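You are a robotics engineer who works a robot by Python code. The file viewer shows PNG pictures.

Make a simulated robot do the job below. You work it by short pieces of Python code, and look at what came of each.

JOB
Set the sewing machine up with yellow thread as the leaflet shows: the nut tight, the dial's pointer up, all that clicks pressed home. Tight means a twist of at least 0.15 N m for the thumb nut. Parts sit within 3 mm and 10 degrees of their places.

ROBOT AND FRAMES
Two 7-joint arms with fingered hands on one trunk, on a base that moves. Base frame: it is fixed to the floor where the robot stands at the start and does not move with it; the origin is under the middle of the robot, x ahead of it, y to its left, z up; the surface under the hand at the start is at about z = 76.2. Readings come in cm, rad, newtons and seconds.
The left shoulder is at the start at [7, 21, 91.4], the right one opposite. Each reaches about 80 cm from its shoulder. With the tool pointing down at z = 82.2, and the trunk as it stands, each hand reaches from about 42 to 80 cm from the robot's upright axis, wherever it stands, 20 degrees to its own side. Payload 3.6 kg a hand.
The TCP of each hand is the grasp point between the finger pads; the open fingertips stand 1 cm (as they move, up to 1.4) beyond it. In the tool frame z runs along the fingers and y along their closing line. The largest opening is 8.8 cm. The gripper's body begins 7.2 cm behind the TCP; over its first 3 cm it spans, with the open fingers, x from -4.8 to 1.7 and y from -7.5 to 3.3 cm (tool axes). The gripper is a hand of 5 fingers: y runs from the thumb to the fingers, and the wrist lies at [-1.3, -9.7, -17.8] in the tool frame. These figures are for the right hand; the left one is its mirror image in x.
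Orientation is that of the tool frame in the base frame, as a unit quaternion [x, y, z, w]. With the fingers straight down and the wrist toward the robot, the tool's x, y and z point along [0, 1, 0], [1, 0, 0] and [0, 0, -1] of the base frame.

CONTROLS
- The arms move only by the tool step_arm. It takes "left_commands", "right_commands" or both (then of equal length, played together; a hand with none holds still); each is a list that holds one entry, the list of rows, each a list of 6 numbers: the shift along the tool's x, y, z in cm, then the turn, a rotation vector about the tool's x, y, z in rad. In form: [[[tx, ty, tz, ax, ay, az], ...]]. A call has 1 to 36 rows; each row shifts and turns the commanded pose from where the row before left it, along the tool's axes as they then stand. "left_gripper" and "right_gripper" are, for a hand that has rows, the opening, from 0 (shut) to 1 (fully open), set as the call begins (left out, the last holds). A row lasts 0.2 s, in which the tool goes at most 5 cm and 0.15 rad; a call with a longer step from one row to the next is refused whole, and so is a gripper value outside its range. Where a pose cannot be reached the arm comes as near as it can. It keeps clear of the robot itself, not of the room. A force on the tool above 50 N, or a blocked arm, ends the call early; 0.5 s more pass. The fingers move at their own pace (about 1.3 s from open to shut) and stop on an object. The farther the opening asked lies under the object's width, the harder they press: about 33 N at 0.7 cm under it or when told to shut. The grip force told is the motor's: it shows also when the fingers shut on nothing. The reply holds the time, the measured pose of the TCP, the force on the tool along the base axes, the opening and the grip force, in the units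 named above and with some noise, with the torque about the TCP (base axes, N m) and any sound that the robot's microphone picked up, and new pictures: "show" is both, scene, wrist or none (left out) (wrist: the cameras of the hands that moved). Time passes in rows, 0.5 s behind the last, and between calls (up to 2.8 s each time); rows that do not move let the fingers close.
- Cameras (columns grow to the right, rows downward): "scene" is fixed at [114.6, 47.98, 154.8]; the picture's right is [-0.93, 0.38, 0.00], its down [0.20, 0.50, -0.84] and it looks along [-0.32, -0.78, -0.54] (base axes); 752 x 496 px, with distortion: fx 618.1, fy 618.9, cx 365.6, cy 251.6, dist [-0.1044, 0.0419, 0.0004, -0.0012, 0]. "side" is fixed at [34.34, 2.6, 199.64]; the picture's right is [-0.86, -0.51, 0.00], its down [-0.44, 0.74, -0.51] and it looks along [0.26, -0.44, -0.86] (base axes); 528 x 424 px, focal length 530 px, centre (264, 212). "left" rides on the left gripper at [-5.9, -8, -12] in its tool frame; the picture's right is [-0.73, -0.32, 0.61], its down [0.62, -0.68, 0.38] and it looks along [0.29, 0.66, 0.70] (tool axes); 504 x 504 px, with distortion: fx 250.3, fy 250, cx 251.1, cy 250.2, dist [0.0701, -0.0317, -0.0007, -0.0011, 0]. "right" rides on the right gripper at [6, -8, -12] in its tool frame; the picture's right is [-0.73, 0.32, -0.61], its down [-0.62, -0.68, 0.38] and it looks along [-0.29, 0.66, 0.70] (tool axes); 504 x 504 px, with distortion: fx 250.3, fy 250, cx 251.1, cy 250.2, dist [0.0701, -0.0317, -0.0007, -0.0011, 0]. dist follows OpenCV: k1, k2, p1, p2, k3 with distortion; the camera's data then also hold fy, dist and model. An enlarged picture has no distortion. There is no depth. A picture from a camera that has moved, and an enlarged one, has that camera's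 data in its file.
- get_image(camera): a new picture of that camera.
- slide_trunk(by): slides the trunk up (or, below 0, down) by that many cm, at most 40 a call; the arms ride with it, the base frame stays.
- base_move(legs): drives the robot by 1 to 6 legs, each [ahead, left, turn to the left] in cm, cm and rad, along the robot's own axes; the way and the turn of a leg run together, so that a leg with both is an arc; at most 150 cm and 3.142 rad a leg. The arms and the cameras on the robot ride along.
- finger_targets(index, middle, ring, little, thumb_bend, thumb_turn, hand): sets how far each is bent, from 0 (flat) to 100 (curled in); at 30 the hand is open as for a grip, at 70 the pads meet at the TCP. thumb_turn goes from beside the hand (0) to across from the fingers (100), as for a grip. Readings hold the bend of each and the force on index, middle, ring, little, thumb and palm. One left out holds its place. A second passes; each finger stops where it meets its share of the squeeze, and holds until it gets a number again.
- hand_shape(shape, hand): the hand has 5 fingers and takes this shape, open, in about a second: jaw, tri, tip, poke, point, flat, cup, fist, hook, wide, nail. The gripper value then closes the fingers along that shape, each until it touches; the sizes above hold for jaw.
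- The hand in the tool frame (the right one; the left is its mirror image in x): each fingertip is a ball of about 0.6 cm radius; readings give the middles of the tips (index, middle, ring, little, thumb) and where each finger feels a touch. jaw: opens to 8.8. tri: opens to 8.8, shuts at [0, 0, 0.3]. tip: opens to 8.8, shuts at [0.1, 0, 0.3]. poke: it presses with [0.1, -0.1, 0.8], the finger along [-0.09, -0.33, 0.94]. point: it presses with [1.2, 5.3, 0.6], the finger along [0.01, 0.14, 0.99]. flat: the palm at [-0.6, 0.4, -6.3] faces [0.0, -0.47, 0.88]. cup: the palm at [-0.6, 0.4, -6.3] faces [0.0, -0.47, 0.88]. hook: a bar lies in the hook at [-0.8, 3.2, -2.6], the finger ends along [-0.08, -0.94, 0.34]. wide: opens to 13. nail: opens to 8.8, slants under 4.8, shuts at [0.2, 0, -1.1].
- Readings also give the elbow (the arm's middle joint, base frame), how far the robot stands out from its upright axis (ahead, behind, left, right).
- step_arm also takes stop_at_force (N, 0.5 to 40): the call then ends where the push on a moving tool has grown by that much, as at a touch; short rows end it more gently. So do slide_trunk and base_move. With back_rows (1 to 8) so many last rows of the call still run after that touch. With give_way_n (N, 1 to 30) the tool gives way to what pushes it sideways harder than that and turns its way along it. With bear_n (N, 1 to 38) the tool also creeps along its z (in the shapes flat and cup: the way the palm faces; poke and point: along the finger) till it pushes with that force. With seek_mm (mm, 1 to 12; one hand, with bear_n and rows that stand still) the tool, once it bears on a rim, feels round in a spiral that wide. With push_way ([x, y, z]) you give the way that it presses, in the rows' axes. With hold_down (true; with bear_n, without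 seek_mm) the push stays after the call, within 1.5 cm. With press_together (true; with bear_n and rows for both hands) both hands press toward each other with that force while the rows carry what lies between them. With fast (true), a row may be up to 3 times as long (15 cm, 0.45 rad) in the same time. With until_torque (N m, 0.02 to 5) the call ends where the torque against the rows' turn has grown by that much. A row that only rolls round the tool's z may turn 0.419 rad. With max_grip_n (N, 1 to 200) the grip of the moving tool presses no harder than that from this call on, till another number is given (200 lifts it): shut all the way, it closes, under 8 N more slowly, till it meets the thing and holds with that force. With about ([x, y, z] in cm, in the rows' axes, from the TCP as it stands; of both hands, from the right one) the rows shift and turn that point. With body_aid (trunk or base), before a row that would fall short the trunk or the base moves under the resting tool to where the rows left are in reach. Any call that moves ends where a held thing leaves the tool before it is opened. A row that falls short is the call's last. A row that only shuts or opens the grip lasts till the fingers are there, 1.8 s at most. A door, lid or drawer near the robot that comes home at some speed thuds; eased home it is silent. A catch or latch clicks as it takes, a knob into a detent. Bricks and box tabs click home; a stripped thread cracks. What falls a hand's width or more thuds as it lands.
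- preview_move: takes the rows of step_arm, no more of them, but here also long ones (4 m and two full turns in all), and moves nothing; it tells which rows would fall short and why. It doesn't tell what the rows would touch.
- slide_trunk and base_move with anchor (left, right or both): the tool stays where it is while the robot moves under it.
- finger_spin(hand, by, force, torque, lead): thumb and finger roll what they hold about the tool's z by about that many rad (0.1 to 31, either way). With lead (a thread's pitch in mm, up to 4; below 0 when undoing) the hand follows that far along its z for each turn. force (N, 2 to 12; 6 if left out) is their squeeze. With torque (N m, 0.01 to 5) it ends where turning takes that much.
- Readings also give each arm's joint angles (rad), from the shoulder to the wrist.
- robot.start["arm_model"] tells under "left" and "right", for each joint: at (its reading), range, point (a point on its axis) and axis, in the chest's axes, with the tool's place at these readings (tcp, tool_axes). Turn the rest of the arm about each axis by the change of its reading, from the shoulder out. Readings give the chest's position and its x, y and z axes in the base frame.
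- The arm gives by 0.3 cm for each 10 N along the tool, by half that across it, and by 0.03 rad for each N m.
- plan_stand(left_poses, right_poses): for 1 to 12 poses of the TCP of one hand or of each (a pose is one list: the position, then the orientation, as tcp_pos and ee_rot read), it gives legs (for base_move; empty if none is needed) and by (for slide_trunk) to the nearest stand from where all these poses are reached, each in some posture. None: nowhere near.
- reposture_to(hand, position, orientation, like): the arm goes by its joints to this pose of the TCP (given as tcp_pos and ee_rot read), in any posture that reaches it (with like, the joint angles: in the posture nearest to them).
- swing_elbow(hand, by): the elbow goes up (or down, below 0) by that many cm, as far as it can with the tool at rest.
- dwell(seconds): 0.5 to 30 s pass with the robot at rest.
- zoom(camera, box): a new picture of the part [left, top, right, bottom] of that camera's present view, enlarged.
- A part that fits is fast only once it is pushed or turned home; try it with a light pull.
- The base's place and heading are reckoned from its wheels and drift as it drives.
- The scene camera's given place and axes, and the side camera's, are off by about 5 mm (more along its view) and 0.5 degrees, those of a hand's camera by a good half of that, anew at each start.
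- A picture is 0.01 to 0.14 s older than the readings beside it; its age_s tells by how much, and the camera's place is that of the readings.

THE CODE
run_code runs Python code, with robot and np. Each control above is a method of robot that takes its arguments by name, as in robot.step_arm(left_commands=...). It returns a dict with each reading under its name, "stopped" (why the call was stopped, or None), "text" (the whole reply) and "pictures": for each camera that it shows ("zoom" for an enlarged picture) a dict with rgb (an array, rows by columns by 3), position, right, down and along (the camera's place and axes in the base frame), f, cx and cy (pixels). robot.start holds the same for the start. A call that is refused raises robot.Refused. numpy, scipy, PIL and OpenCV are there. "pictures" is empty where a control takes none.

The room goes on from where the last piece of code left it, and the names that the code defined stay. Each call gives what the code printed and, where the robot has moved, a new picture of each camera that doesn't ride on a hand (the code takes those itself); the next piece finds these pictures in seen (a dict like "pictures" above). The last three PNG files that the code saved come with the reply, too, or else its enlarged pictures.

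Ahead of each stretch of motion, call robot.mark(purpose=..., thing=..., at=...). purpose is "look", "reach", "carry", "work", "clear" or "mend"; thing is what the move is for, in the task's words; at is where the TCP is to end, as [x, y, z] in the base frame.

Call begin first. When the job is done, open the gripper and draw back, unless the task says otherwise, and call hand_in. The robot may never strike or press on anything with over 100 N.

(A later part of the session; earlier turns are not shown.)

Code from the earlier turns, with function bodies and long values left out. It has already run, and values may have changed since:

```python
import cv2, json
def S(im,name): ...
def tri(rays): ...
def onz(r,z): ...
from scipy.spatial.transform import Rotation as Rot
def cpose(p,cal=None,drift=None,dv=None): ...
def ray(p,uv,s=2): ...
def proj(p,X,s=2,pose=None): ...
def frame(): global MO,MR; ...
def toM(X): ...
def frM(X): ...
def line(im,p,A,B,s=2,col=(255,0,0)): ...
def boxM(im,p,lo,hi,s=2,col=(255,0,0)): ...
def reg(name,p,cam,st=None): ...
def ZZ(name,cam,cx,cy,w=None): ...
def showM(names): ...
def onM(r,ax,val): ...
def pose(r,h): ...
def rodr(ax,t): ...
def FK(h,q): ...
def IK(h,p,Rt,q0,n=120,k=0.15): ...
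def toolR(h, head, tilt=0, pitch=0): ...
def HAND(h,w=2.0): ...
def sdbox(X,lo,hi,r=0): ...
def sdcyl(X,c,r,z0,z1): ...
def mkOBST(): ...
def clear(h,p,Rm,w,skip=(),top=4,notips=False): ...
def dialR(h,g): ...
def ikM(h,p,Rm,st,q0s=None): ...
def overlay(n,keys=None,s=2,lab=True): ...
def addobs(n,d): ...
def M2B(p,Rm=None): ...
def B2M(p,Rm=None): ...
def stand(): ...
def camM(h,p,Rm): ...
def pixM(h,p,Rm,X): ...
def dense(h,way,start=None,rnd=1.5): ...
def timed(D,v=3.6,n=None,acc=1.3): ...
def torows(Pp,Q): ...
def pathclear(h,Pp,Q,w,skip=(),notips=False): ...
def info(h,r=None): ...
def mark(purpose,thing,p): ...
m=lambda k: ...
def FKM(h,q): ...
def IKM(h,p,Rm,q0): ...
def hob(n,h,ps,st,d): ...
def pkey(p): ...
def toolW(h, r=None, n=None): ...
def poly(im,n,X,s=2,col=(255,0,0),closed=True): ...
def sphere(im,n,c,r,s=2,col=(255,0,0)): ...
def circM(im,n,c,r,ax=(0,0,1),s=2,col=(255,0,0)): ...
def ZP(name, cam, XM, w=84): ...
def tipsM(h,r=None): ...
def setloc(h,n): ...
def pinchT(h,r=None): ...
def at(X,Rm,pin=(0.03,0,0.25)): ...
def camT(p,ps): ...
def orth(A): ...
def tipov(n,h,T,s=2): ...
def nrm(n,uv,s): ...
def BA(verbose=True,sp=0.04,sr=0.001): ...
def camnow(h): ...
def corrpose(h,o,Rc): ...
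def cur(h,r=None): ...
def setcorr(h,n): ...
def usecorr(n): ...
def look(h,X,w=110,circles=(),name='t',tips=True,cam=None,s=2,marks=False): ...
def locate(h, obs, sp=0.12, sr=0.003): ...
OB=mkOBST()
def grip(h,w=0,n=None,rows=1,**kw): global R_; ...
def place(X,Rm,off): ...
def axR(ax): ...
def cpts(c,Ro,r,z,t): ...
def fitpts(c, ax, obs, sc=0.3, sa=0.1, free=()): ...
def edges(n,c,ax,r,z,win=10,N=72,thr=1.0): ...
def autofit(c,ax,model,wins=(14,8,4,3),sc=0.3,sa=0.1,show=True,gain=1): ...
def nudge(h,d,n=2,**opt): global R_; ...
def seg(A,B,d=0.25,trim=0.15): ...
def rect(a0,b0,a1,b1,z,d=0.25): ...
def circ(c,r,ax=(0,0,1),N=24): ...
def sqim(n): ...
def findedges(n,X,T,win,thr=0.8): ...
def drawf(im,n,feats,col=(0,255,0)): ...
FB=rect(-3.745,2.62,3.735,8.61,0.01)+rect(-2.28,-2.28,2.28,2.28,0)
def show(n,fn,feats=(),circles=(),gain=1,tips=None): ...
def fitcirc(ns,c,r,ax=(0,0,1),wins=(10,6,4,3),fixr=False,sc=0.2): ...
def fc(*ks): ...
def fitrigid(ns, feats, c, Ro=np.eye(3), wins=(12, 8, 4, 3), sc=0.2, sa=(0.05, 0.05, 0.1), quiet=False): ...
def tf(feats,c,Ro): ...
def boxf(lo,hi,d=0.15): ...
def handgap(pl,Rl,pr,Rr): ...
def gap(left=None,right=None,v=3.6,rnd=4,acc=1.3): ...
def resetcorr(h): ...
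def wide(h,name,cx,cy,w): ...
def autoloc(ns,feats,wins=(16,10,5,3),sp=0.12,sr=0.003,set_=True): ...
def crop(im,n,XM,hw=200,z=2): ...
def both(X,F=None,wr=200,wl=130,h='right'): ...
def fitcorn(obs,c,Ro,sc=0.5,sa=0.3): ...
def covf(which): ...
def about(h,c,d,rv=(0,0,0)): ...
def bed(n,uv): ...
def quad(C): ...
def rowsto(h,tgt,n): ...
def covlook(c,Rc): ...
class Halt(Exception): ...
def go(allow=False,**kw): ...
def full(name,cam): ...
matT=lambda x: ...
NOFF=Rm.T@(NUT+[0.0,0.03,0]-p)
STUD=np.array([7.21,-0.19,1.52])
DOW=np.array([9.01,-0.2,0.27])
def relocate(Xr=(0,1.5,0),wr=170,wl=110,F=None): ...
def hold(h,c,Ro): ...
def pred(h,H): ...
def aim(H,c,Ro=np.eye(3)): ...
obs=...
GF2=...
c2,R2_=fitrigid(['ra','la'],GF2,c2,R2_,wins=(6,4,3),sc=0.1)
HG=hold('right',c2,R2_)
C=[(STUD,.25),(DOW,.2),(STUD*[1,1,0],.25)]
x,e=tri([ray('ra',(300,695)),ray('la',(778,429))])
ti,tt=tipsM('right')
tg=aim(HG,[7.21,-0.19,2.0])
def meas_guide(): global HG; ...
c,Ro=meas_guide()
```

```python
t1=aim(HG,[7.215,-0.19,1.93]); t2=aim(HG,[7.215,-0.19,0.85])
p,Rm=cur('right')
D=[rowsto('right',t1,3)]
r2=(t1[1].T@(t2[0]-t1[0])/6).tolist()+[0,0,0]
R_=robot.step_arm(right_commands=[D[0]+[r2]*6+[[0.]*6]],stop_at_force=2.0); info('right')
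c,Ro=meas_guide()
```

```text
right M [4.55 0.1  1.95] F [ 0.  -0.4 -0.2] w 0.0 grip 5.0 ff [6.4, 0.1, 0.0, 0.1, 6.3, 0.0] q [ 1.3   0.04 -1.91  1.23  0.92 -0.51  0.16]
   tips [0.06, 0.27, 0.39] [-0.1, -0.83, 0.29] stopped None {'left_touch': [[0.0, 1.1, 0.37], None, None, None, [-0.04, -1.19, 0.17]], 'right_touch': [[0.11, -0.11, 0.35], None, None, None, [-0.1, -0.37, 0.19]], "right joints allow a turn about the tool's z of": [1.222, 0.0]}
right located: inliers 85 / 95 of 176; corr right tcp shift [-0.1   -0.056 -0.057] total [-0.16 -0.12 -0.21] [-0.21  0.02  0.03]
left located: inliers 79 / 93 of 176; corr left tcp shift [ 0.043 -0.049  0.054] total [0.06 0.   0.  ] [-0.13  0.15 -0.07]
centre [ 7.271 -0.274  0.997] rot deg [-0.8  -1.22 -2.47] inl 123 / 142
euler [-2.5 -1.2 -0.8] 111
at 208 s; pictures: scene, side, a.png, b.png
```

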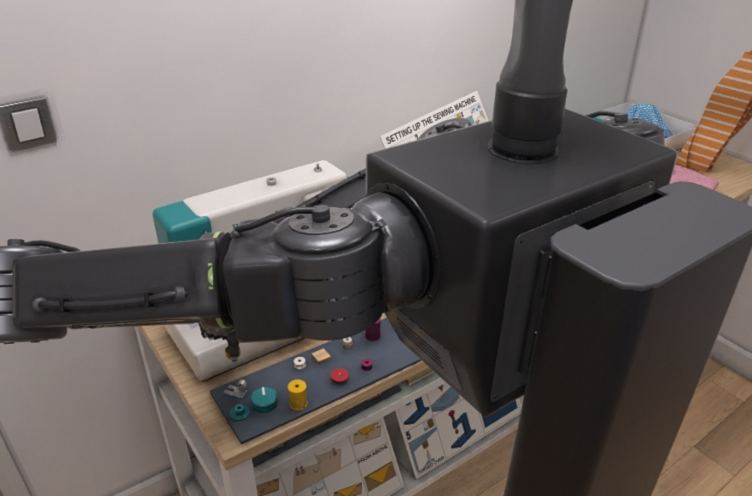

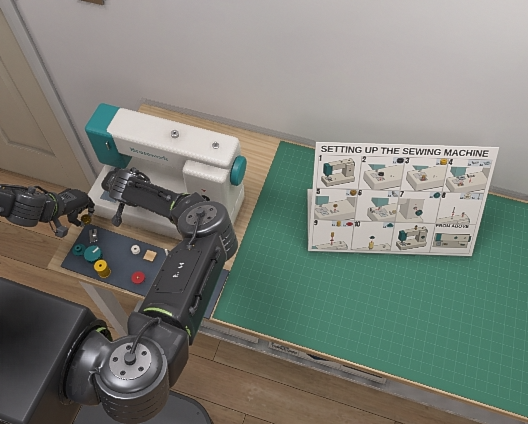

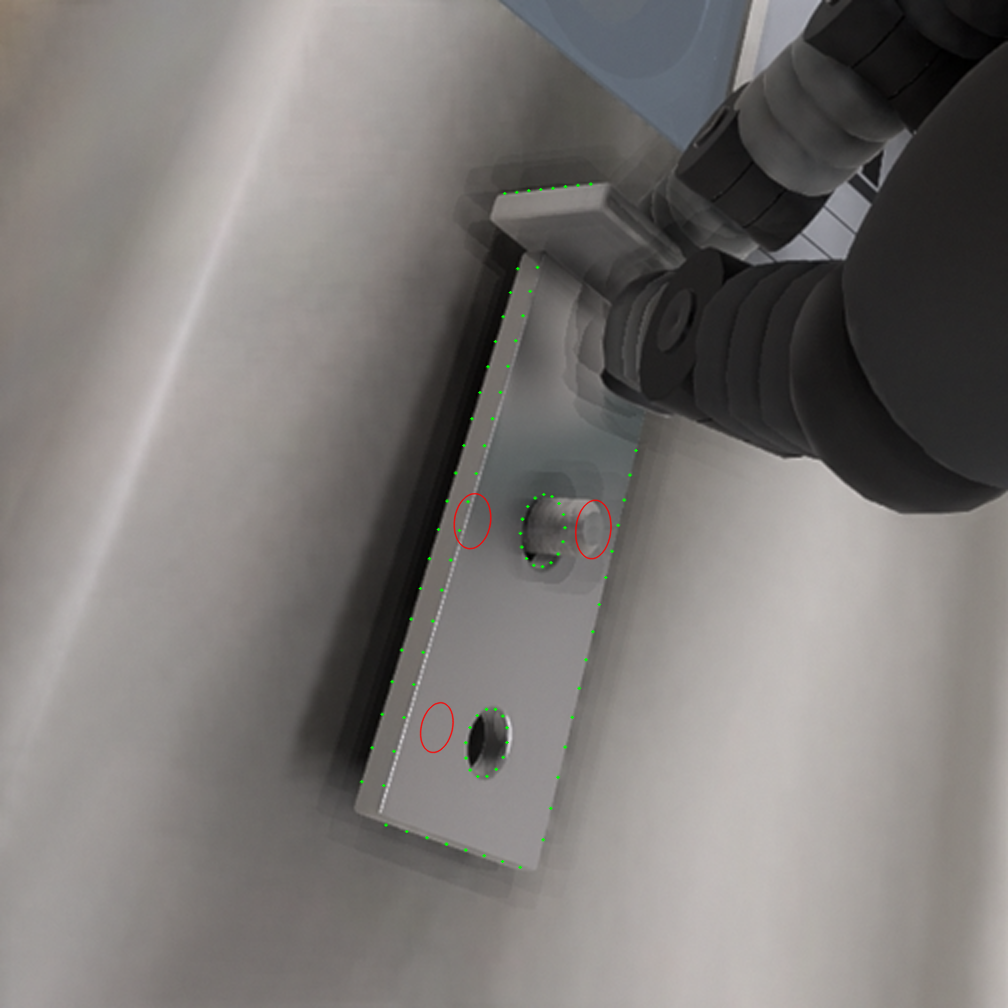

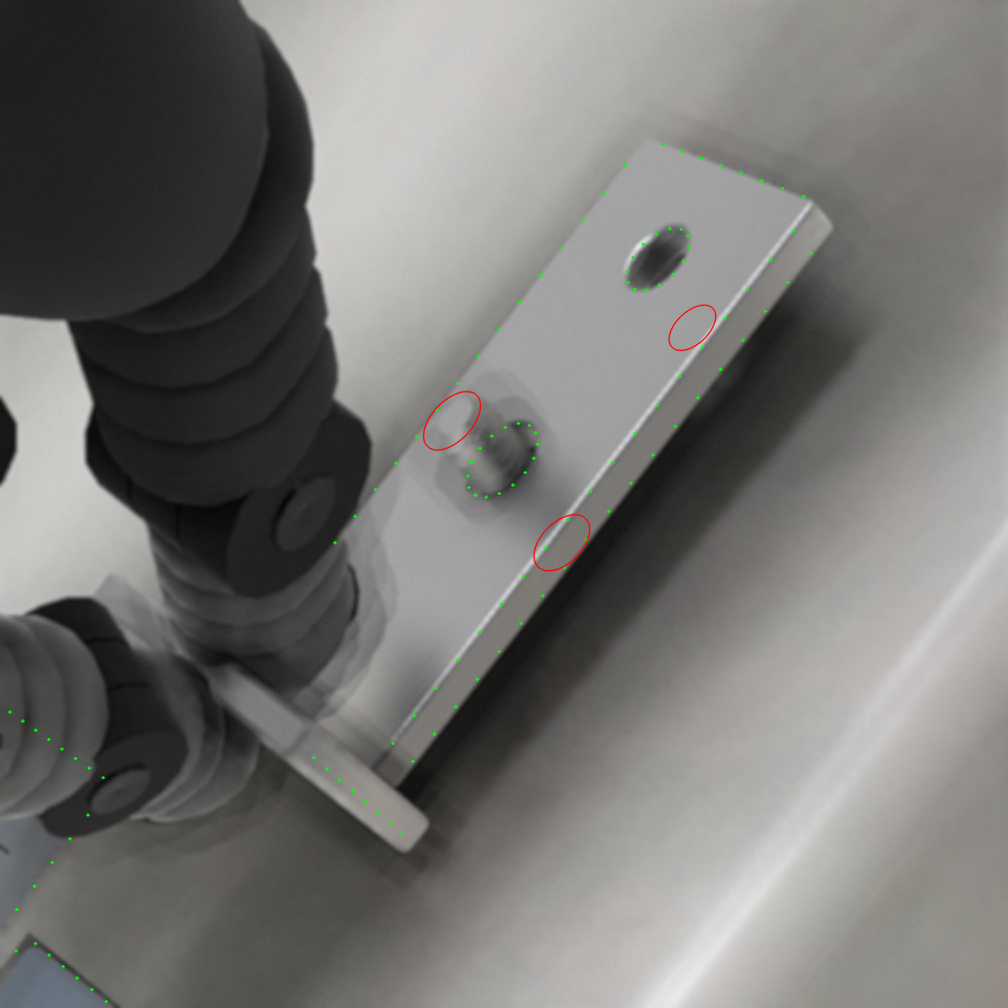

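```python
t1=aim(HG,[7.21,-0.21,0.72]); t2=aim(HG,[7.21,-0.21,0.05])
r2=(t1[1].T@(t2[0]-t1[0])/5).tolist()+[0,0,0]
R_=robot.step_arm(right_commands=[rowsto('right',t1,3)+[r2]*5+[[0.]*6]],stop_at_force=3.0); info('right')
c,Ro=meas_guide()
```

```text
right M [ 4.37 -0.06  1.32] F [ 0.3 -0.5  1.7] w 0.0 grip 6.9 ff [8.0, 0.1, 0.0, 0.1, 8.6, 0.0] q [ 1.28  0.05 -1.92  1.22  0.93 -0.45  0.1 ]
   tips [0.15, 0.18, 0.3] [-0.1, -0.83, 0.29] stopped stopped in row 8 (right hand): the force on the tool changed by as much as was asked; the commanded pose now lies on the row's line, as far along as the tool got {'left_touch': [[-0.07, 1.02, 0.32], None, None, None, [0.01, -1.19, 0.15]], 'right_touch': [[0.13, -0.08, 0.3], None, None, None, [-0.13, -0.47, 0.32]], "right joints allow a turn about the tool's z of": [1.396, 0.0], 'stopped in row 8 (right hand)': "the force on the tool changed by as much as was asked; the commanded pose now lies on the row's line, as far along as the tool got"}
right located: inliers 75 / 90 of 176; corr right tcp shift [-0.02   0.038  0.042] total [-0.18 -0.08 -0.17] [-0.28  0.12 -0.07]
left located: inliers 84 / 97 of 176; corr left tcp shift [-0.044  0.062 -0.065] total [ 0.01  0.06 -0.06] [-0.08  0.08 -0.07]
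centre [ 7.144 -0.216  0.388] rot deg [ 1.44  0.39 -0.97] inl 125 / 151
euler [-1.   0.4  1.4] 120
at 210 s; pictures: scene, side, a.png, b.png
```

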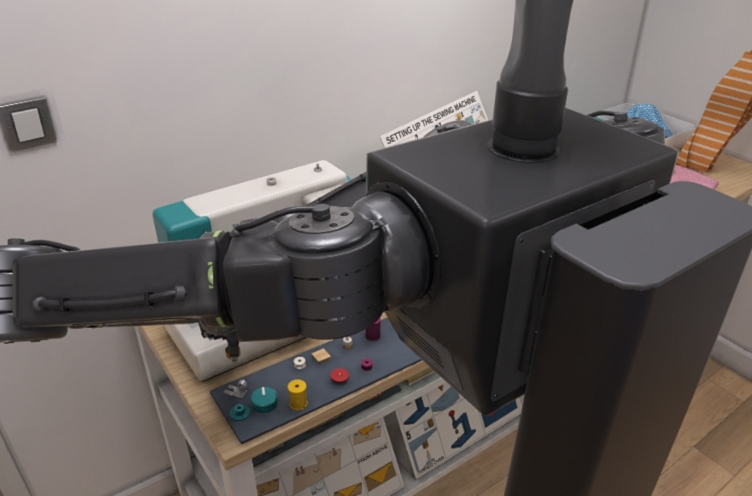

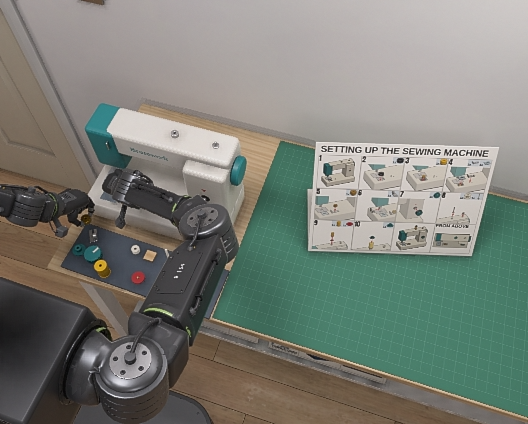

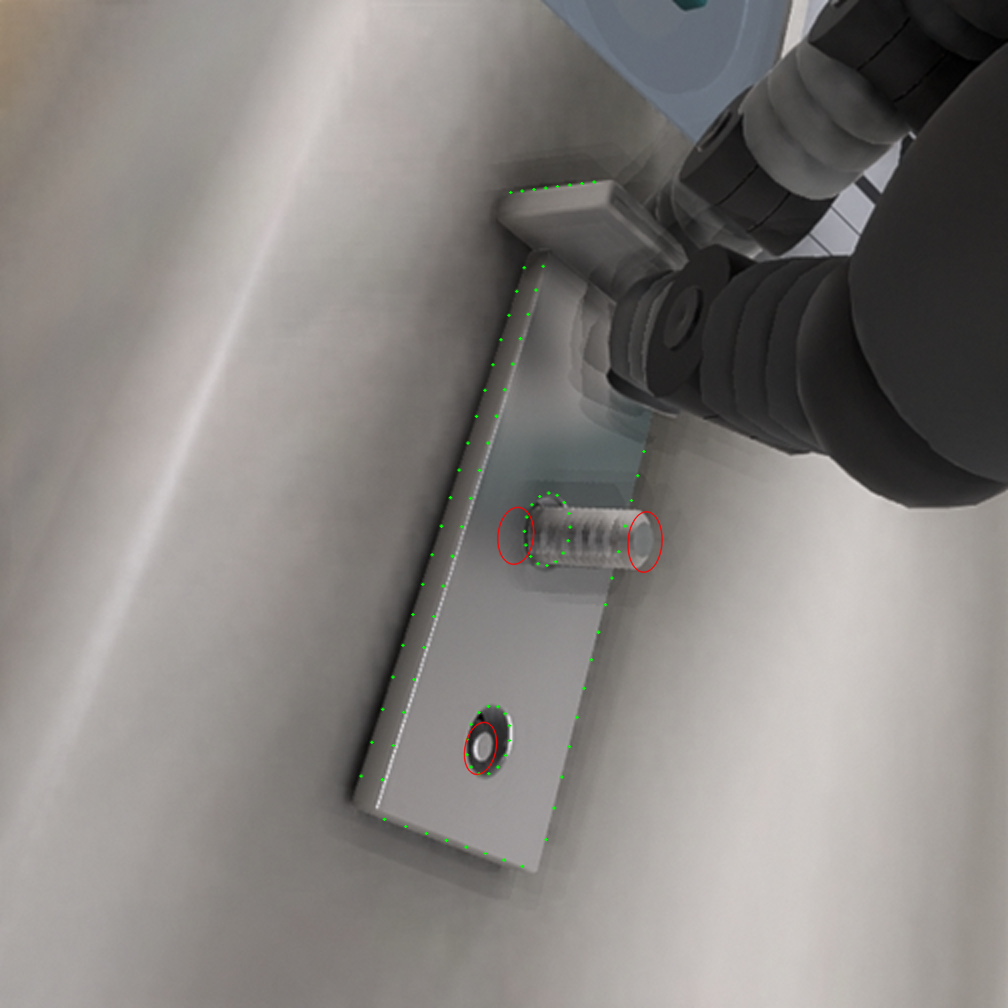

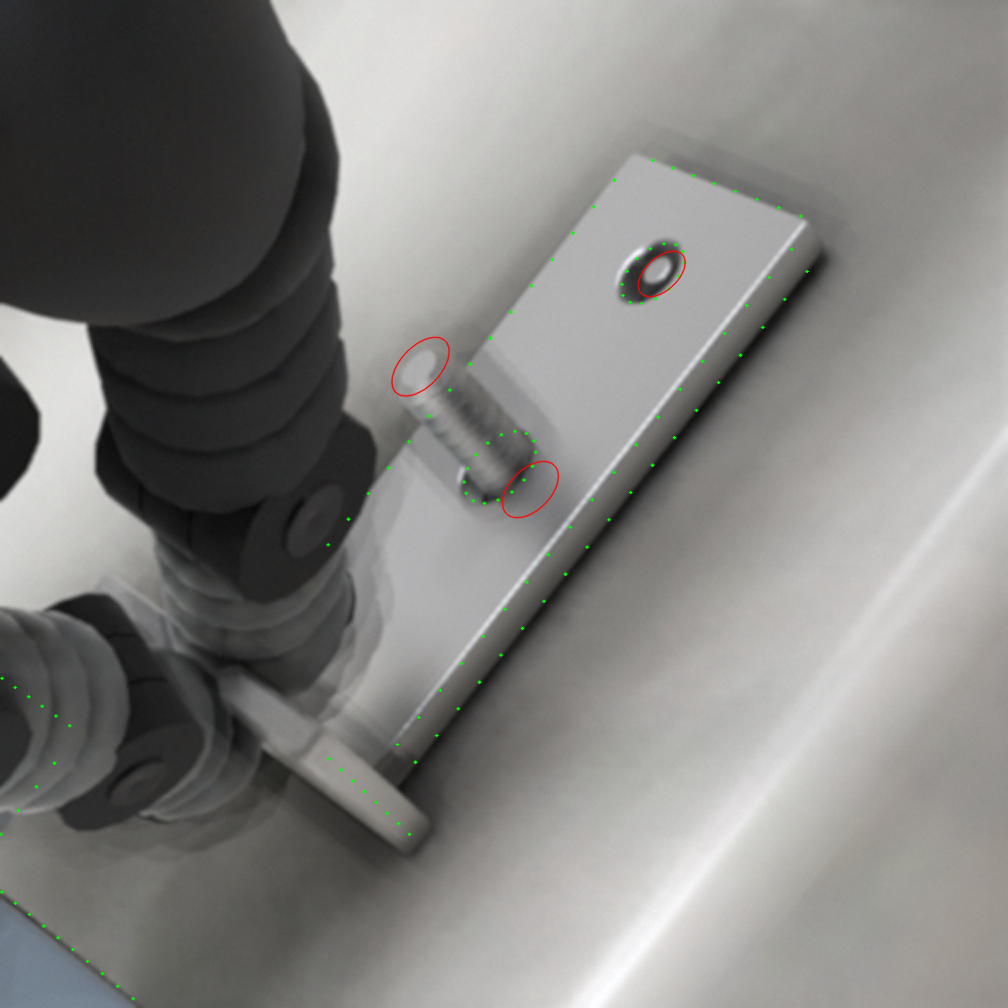

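```python
OB['fence']=('b',np.array([4.55,-1.9,0]),np.array([4.85,1.5,1.4]),0); OB['plate']=('b',np.array([4.6,-1.3,0]),np.array([9.85,0.9,0.3]),0)
look('left',pred('left',(NOFF,np.eye(3)))[0],90,name='la')
cN=pred('left',(NOFF,np.eye(3)))[0]; axN=-cur('left')[1][:,2]
c,ax=autofit(cN,axN,[('la',0.3,0),('la',1.21,0)],sc=0.05,sa=0.05)
print(cur('left')[1].T@(c-cur('left')[0]),NOFF,cur('left')[1].T@ax)
pr,Rr=cur('right')
for pk,hd,tl in(((22,-7,5),170,-20),((24,-8,4),165,-20),((21,-5,5),175,-25),((22,-10,3),160,-20)):
    Rm=toolR('right',hd,tl); q,err,mg,_=IKM('right',pk,Rm,np.array(R_['right_joint angles']))
    print(pk,hd,q.round(2),round(mg,2),[handgap(np.array([7.2,-0.2,3.]),toolR('left',h_,0),np.array(pk,float),Rm) for h_ in(90,60)],clear('right',np.array(pk,float),Rm,1,top=2),pixM('right',np.array(pk,float),Rm,np.array([7.2,-0.2,1.5])),pixM('right',np.array(pk,float),Rm,np.array([0,7.6,2])))
```

```text
centre [ -1.247 -10.131   3.221] axis [-0.009  0.034  0.999] inliers 71 / 87
[ 0.02092716 -0.04857529 -0.1574866 ] [ 0.0292434   0.00219309 -0.1265704 ] [ 0.01638155  0.02732227 -0.99949244]
(22, -7, 5) 170 [ 0.96  0.72 -1.43  1.9   0.87 -0.76 -0.27] 0.61 [(4.0, 'cam', 'palm2'), (9.2, 'cam', 'mprox')] [(4.52, 'pin', 'idist'), (4.91, 'bed', 'idist')] (array([282.38242787, 213.97791931]), np.float64(29.88659220396453)) (array([315.5604588 , 214.23253721]), np.float64(38.47334897121307))
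(24, -8, 4) 165 [ 0.89  0.77 -1.4   1.96  0.75 -0.77 -0.15] 0.56 [(6.1, 'cam', 'palm2'), (11.1, 'cam', 'palm2')] [(3.68, 'pin', 'imid'), (4.64, 'bed', 'idist')] (array([291.36109658, 194.14039718]), np.float64(30.490107889139228)) (array([320.88556524, 192.92415744]), np.float64(39.03627368622701))
(21, -5, 5) 175 [ 0.96  0.68 -1.42  1.84  0.88 -0.71 -0.41] 0.68 [(3.6, 'cam', 'palm2'), (8.7, 'cam', 'palm2')] [(4.08, 'col', 'lmid'), (4.24, 'bed', 'idist')] (array([273.61463733, 216.69880458]), np.float64(28.560390480382836)) (array([307.1090466 , 223.39181074]), np.float64(37.477467091725764))
(22, -10, 3) 160 [ 0.84  0.72 -1.42  2.01  0.54 -0.86  0.08] 0.51 [(5.2, 'cam', 'palm2'), (9.4, 'cam', 'palm2')] [(1.09, 'pin', 'idist'), (4.54, 'pspool', 'tdist')] (array([300.44422571, 202.93788158]), np.float64(29.772000956211606)) (array([327.16804947, 193.79835156]), np.float64(38.21040866329283))
at 210 s; pictures: a.png
```

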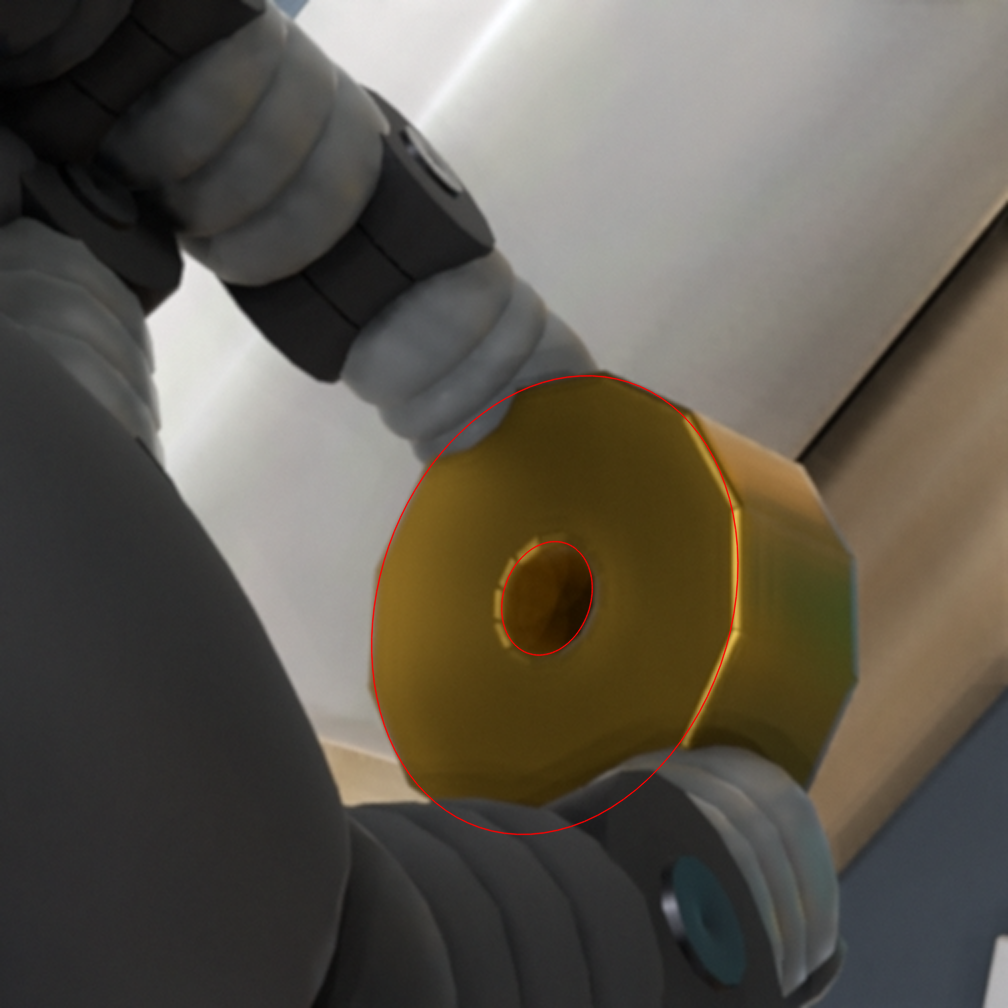

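```python
HN=(cur('left')[1].T@(c-cur('left')[0]),cur('left')[1].T@axR(ax))
hm=np.array([(232,295),(270,255),(312,212),(335,192),(400,208),(504,245),(504,504),(430,410),(350,330),(280,328)],np.float32)
for pk,hd,tl,pt in(((22,-5,5),160,-20,0),((22,-4,5),155,-20,0),((21,-4,6),160,-20,10),((20,-5,6),160,-25,15),((21,-6,5),150,-20,10),((20,-4,7),150,-20,20)):
    Rm=toolR('right',hd,tl,pt); q,err,mg,_=IKM('right',pk,Rm,np.array(R_['right_joint angles']))
    v=[pixM('right',np.array(pk,float),Rm,np.array(X)) for X in([7.2,-0.2,1.5],[0,7.6,2])]
    print(pk,hd,q.round(2),round(mg,2),handgap(np.array([7.2,-0.2,3.]),toolR('left',90,0),np.array(pk,float),Rm),clear('right',np.array(pk,float),Rm,1,top=1),[(u.round(),round(d),round(-cv2.pointPolygonTest(hm,tuple(map(float,u)),True))) for u,d in v])
```

```text
(22, -5, 5) 160 [ 0.96  0.67 -1.43  1.87  0.71 -0.82 -0.03] 0.6 (4.3, 'cam', 'palm1') [(3.04, 'col', 'lprox')] [(array([264., 181.]), 27, 56), (array([301., 177.]), 36, 34)]
(22, -4, 5) 155 [ 0.97  0.65 -1.43  1.85  0.65 -0.85  0.09] 0.56 (4.6, 'cam', 'palm1') [(1.96, 'col', 'lprox')] [(array([253., 165.]), 26, 75), (array([293., 158.]), 34, 54)]
(21, -4, 6) 160 [ 0.89  0.7  -1.35  1.84  0.79 -0.63 -0.16] 0.67 (4.0, 'cam', 'palm1') [(2.48, 'col', 'lprox')] [(array([235., 202.]), 28, 63), (array([270., 199.]), 37, 39)]
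(20, -5, 6) 160 [ 0.82  0.72 -1.34  1.89  0.61 -0.53 -0.1 ] 0.62 (3.3, 'cam', 'palm2') [(4.24, 'col', 'lprox')] [(array([230., 219.]), 28, 54), (array([260., 217.]), 38, 34)]
(21, -6, 5) 150 [ 0.78  0.69 -1.3   1.95  0.45 -0.76  0.18] 0.57 (3.8, 'cam', 'palm1') [(4.34, 'col', 'lprox')] [(array([240., 191.]), 28, 66), (array([270., 179.]), 37, 53)]
(20, -4, 7) 150 [ 0.77  0.71 -1.27  1.9   0.49 -0.54  0.12] 0.61 (3.3, 'cam', 'iprox') [(2.86, 'col', 'lprox')] [(array([200., 211.]), 27, 81), (array([233., 202.]), 37, 63)]
at 210 s; pictures: none, as the robot has not moved
```

```python
pr,Rr=cur('right'); RP=(np.array([21.5,-5.5,5.]),toolR('right',155,-20,5))
Rw=[(pr+[0,-0.3,2.6],Rr),(np.array([12,-3,5.]),toolR('right',162,-20,3)),RP]
Rl=toolR('left',88,0); Rl=Rot.align_vectors([[0,0,1.]],[Rl@HN[1][:,2]])[0].as_matrix()@Rl
tl=(np.array([7.21,-0.19,1.52+1.83+0.6])-Rl@HN[0],Rl)
Lw=[(cur('left')[0]+[0.8,0.8,1.2],cur('left')[1]),(tl[0]+[-1.5,-2,0.6],Rl),tl]
print(gap(Lw,Rw,rnd=2)); go(left=Lw,right=Rw,rnd=2,dry=True,rw=0.9)
assert gap(Lw,Rw,rnd=2)[0]>1.5
mark('clear','seam guide',RP[0])
grip('right',0.8,rows=1)
look('right',[7,0,0.3],84,name='la',cam='left'); show('la','a.png',feats=tf(GF2,[7.2,-0.2,0.28],np.eye(3)))
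```

```text
(1.2, 'iprox', 'iprox', 3)
left 9 rows [(1.55, 'head', 'rprox', 27), (1.72, 'stud', 'tdist', 27), (2.12, 'fence', 'idist', 19)]
right 9 rows [(-0.16, 'fence', 'tdist', 0), (0.2, 'plate', 'tdist', 0), (0.5, 'bed', 'tdist', 0)]
every row is in reach
left fingertips at the last pose, as now bent (base frame): [[99.8, -43.7, 86.6], [100.1, -41.9, 91.7], [101.5, -41.5, 92.3], [102.4, -41.2, 92.7], [99.2, -40.8, 86.6]]
right fingertips at the last pose, as now bent (base frame): [[84.7, -40.2, 87.7], [84.1, -39.1, 92.8], [83.6, -40.2, 93.7], [83.4, -40.9, 94.5], [83.7, -40.3, 87.7]]
Traceback (most recent call last):
  File "code109", line 7, in <module>
    assert gap(Lw,Rw,rnd=2)[0]>1.5
           ^^^^^^^^^^^^^^^^^^^^^^^
AssertionError
at 210 s; pictures: scene, side
```

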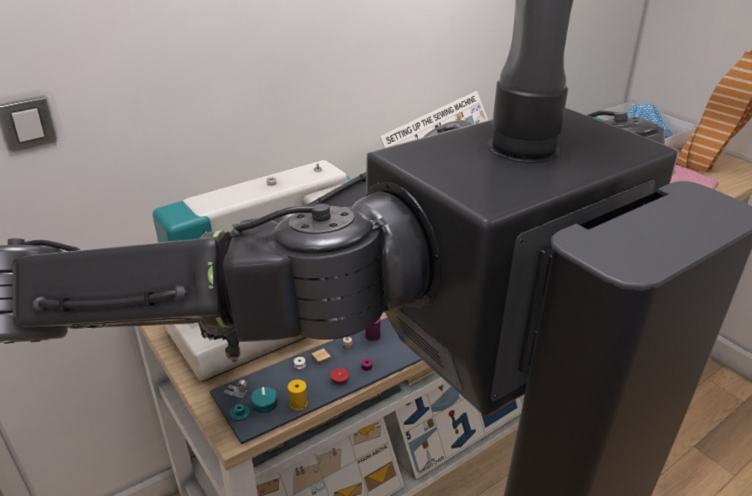

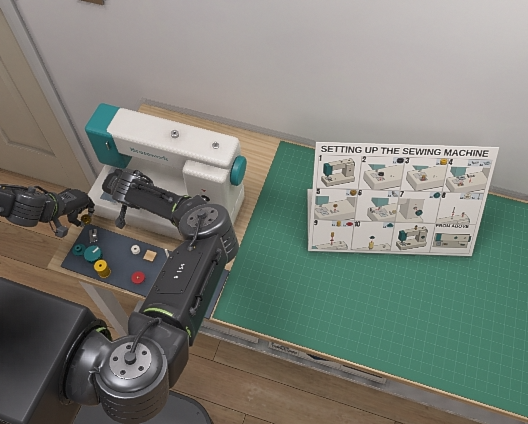

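```python
mark('clear','seam guide',RP[0])
grip('right',0.8,rows=1)
pr,Rr=cur('right'); Rw[0]=(pr+[0,-0.3,2.8],Rr)
go(right=Rw,rnd=1.8,v=3.2,acc=0.9,pad=1)
relocate(wr=110)
look('right',[7,0,0.3],84,name='la',cam='left'); look('right',[7,0,0.3],84,name='ra')
c,Ro=fitrigid(['la','ra'],GF2,[7.2,-0.2,0.3],np.eye(3))
show('la','a.png',feats=tf(GF2,c,Ro),circles=C); show('ra','b.png',feats=tf(GF2,c,Ro),circles=C)
```

```text
right M [4.27 0.01 1.46] F [ 0.2 -0.1  4.1] w 0.93 grip 0.0 ff [0.0, 0.1, 0.1, 0.0, 2.9, 0.0] q [ 1.28  0.05 -1.92  1.22  0.93 -0.46  0.1 ]
   tips [0.09, 1.05, 0.43] [-0.05, -1.44, 0.23] stopped None {'left_mean force': [0.06, 0.11, -0.35], 'left_touch': [[-0.02, 1.11, 0.31], None, None, None, [-0.02, -1.27, 0.18]], 'right_mean force': [-0.12, 0.16, 1.4], 'right_touch': [None, None, None, None, [0.31, -1.88, 1.09]], "right joints allow a turn about the tool's z of": [1.396, 0.0]}
right M [21.65 -5.49  4.91] F [ 0.1 -0.2 -0.2] w 0.92 grip 0.1 ff [0.0, 0.1, 0.1, 0.0, 0.0, 0.0] q [ 1.22  0.69 -1.78  1.92  0.49 -0.66  0.44]
   tips [0.09, 1.05, 0.43] [0.0, -1.14, 0.21] stopped None {'left_touch': [[0.01, 1.18, 0.31], None, None, None, [-0.03, -1.18, 0.22]], "right joints allow a turn about the tool's z of": [1.047, -0.524]}
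right located: inliers 151 / 153 of 176; corr right tcp shift [ 0.024 -0.089  0.07 ] total [-0.16 -0.17 -0.11] [-0.08  0.1   0.06]
left located: inliers 118 / 125 of 176; corr left tcp shift [-0.047 -0.072  0.06 ] total [-0.03 -0.01 -0.01] [-0.09  0.12 -0.  ]
centre [ 7.239 -0.242  0.381] rot deg [ 0.89  1.59 -1.19] inl 83 / 96
at 215 s; pictures: scene, side, a.png, b.png
```

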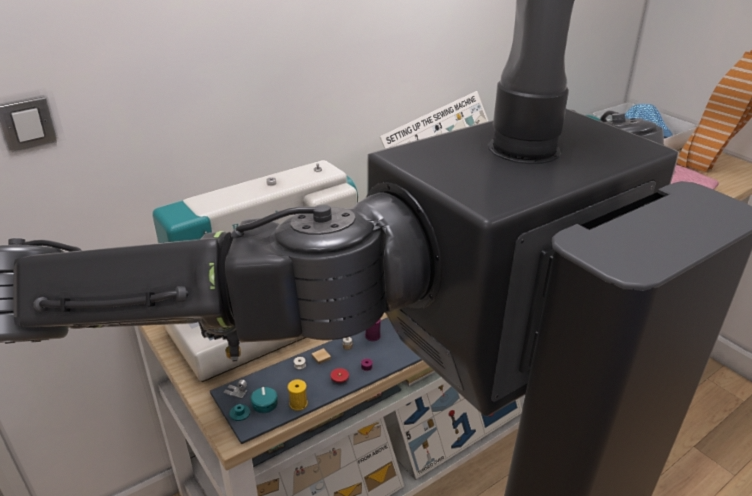

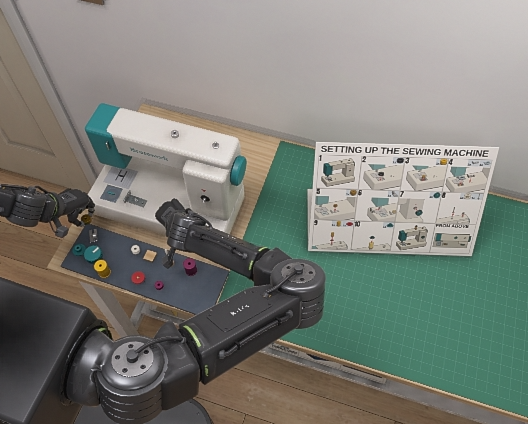

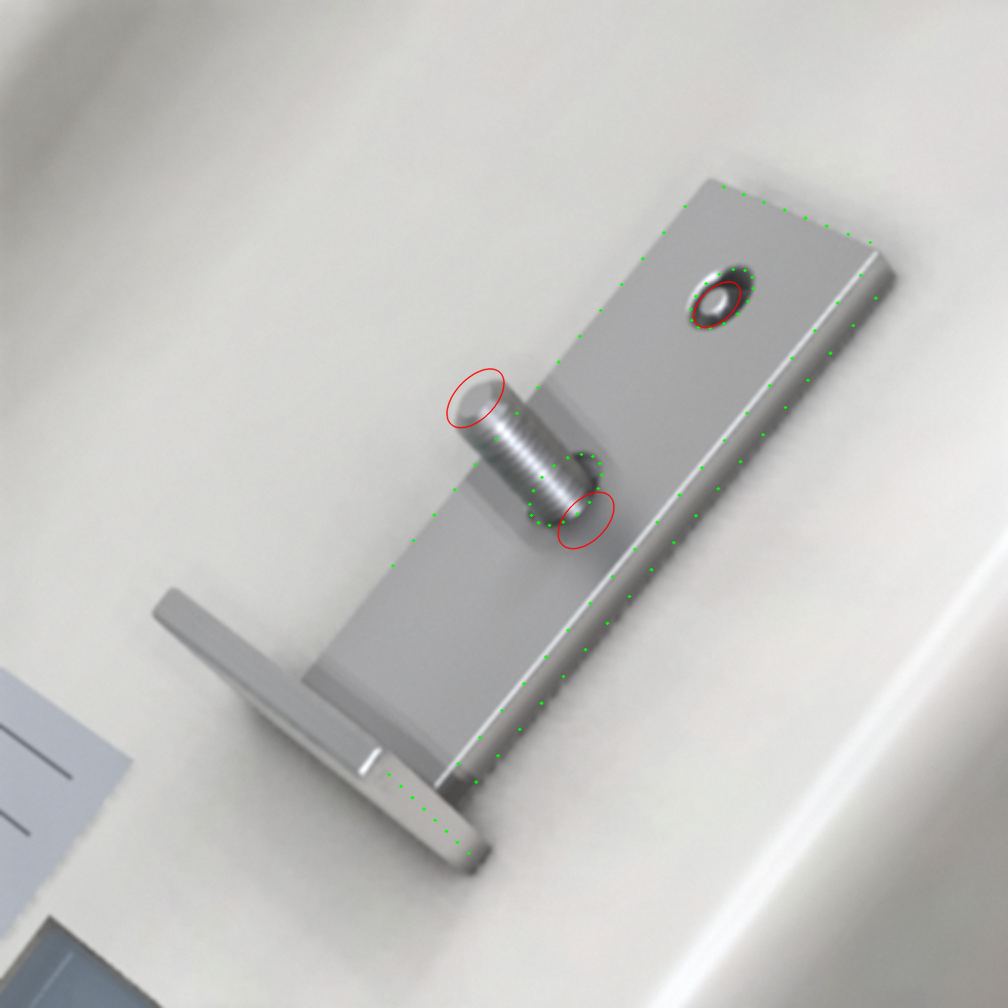

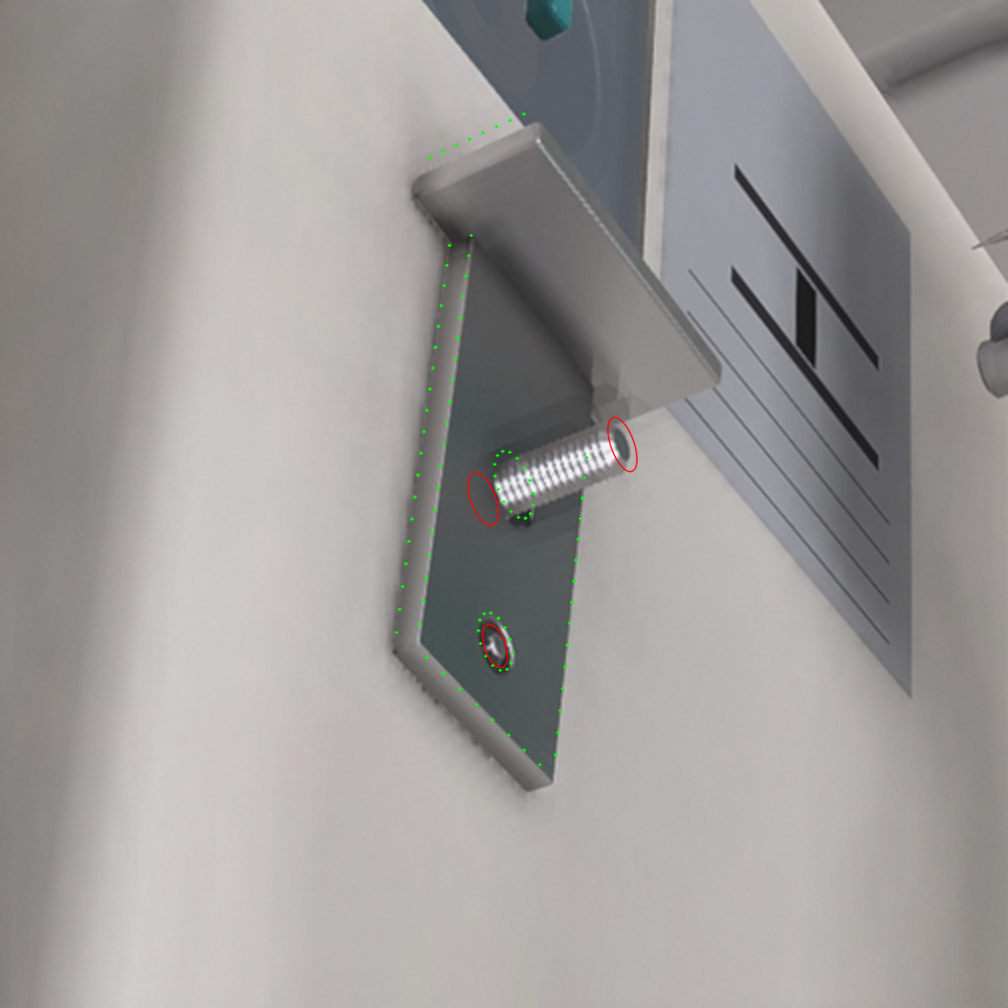

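```python
look('left',[-1,-10.6,-5.5],84,name='l_foot'); look('left',[-0.5,-14.5,-5],130,name='l_dial'); look('left',[-0.3,7.6,2.2],60,name='l_ps'); look('left',[-0.3,7.6,2.2],50,name='r_ps',cam='right')
ZP('sc_foot','scene',np.array([-0.5,-13,-5]),90); ZP('sd_foot','side',np.array([1,-13.5,-5]),80)
show('l_foot','a.png',gain=1.2); show('l_dial','b.png'); show('sc_foot','c.png')
```

```text
at 215 s; pictures: a.png, b.png, c.png
```

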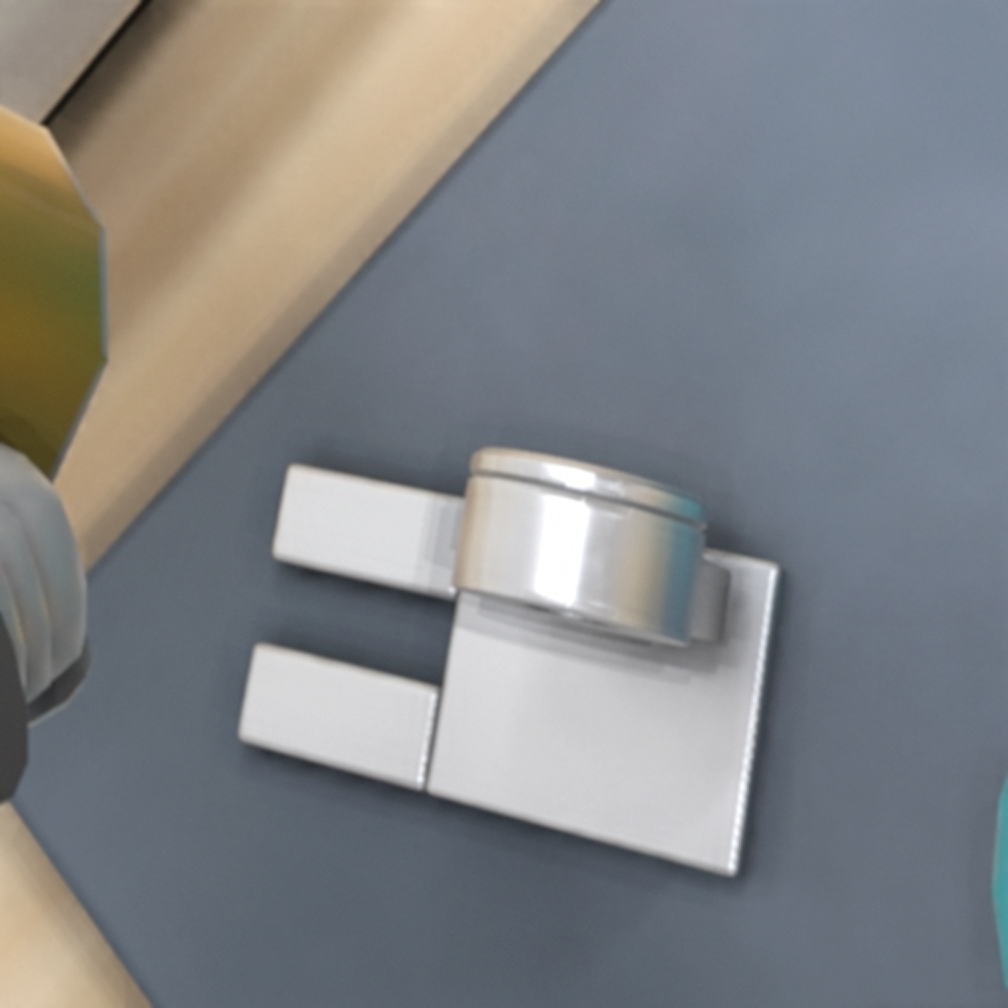

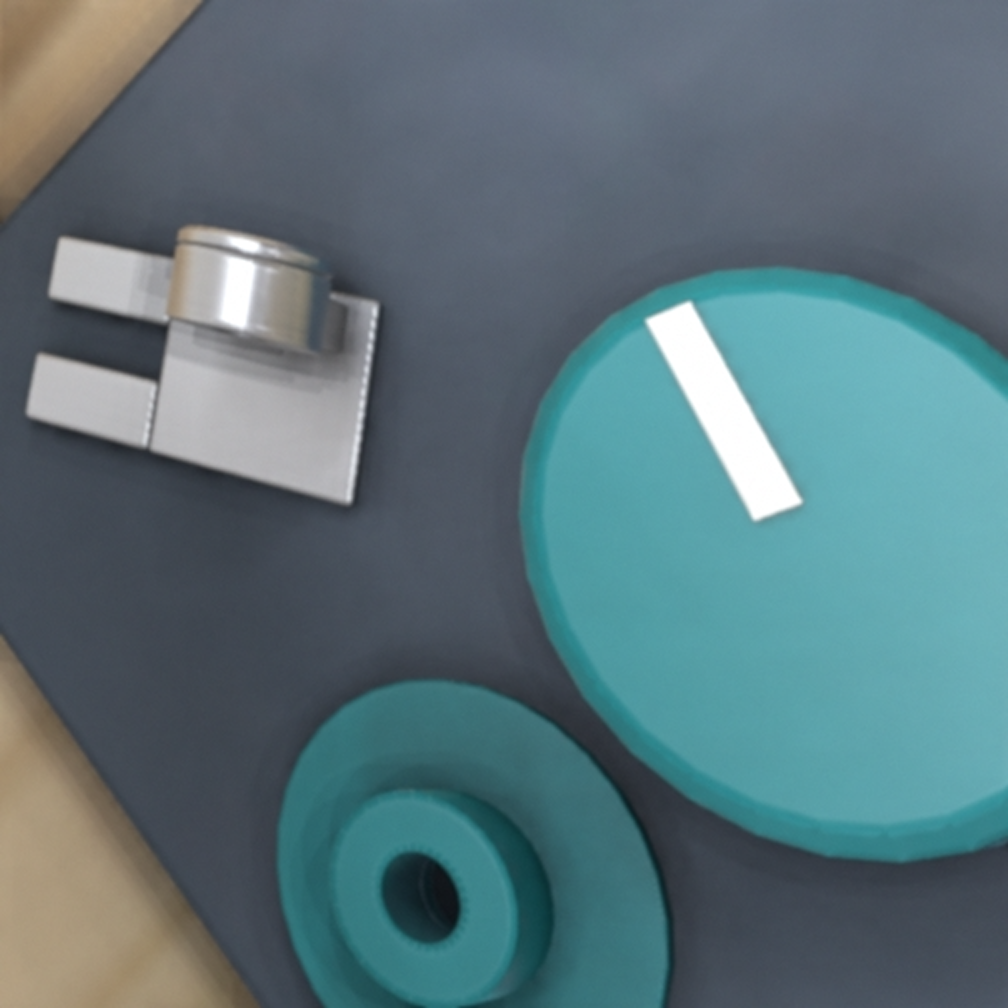

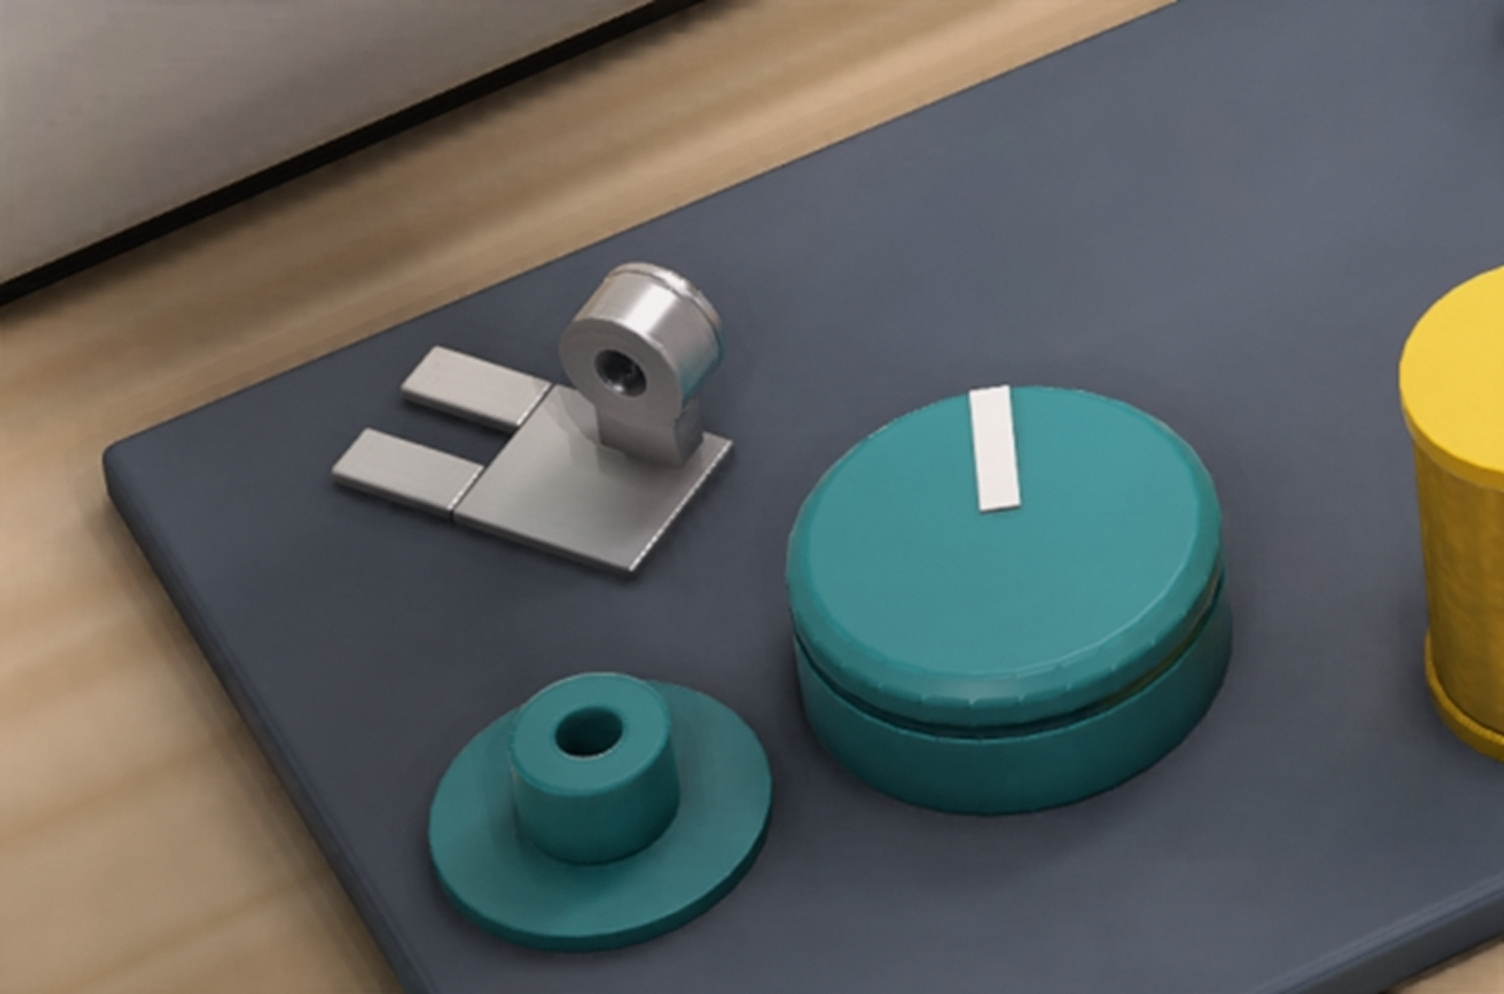

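```python
show('l_ps','a.png',gain=1.2); show('r_ps','b.png',gain=1.3); show('sd_foot','c.png')
```

```text
at 215 s; pictures: a.png, b.png, c.png
```

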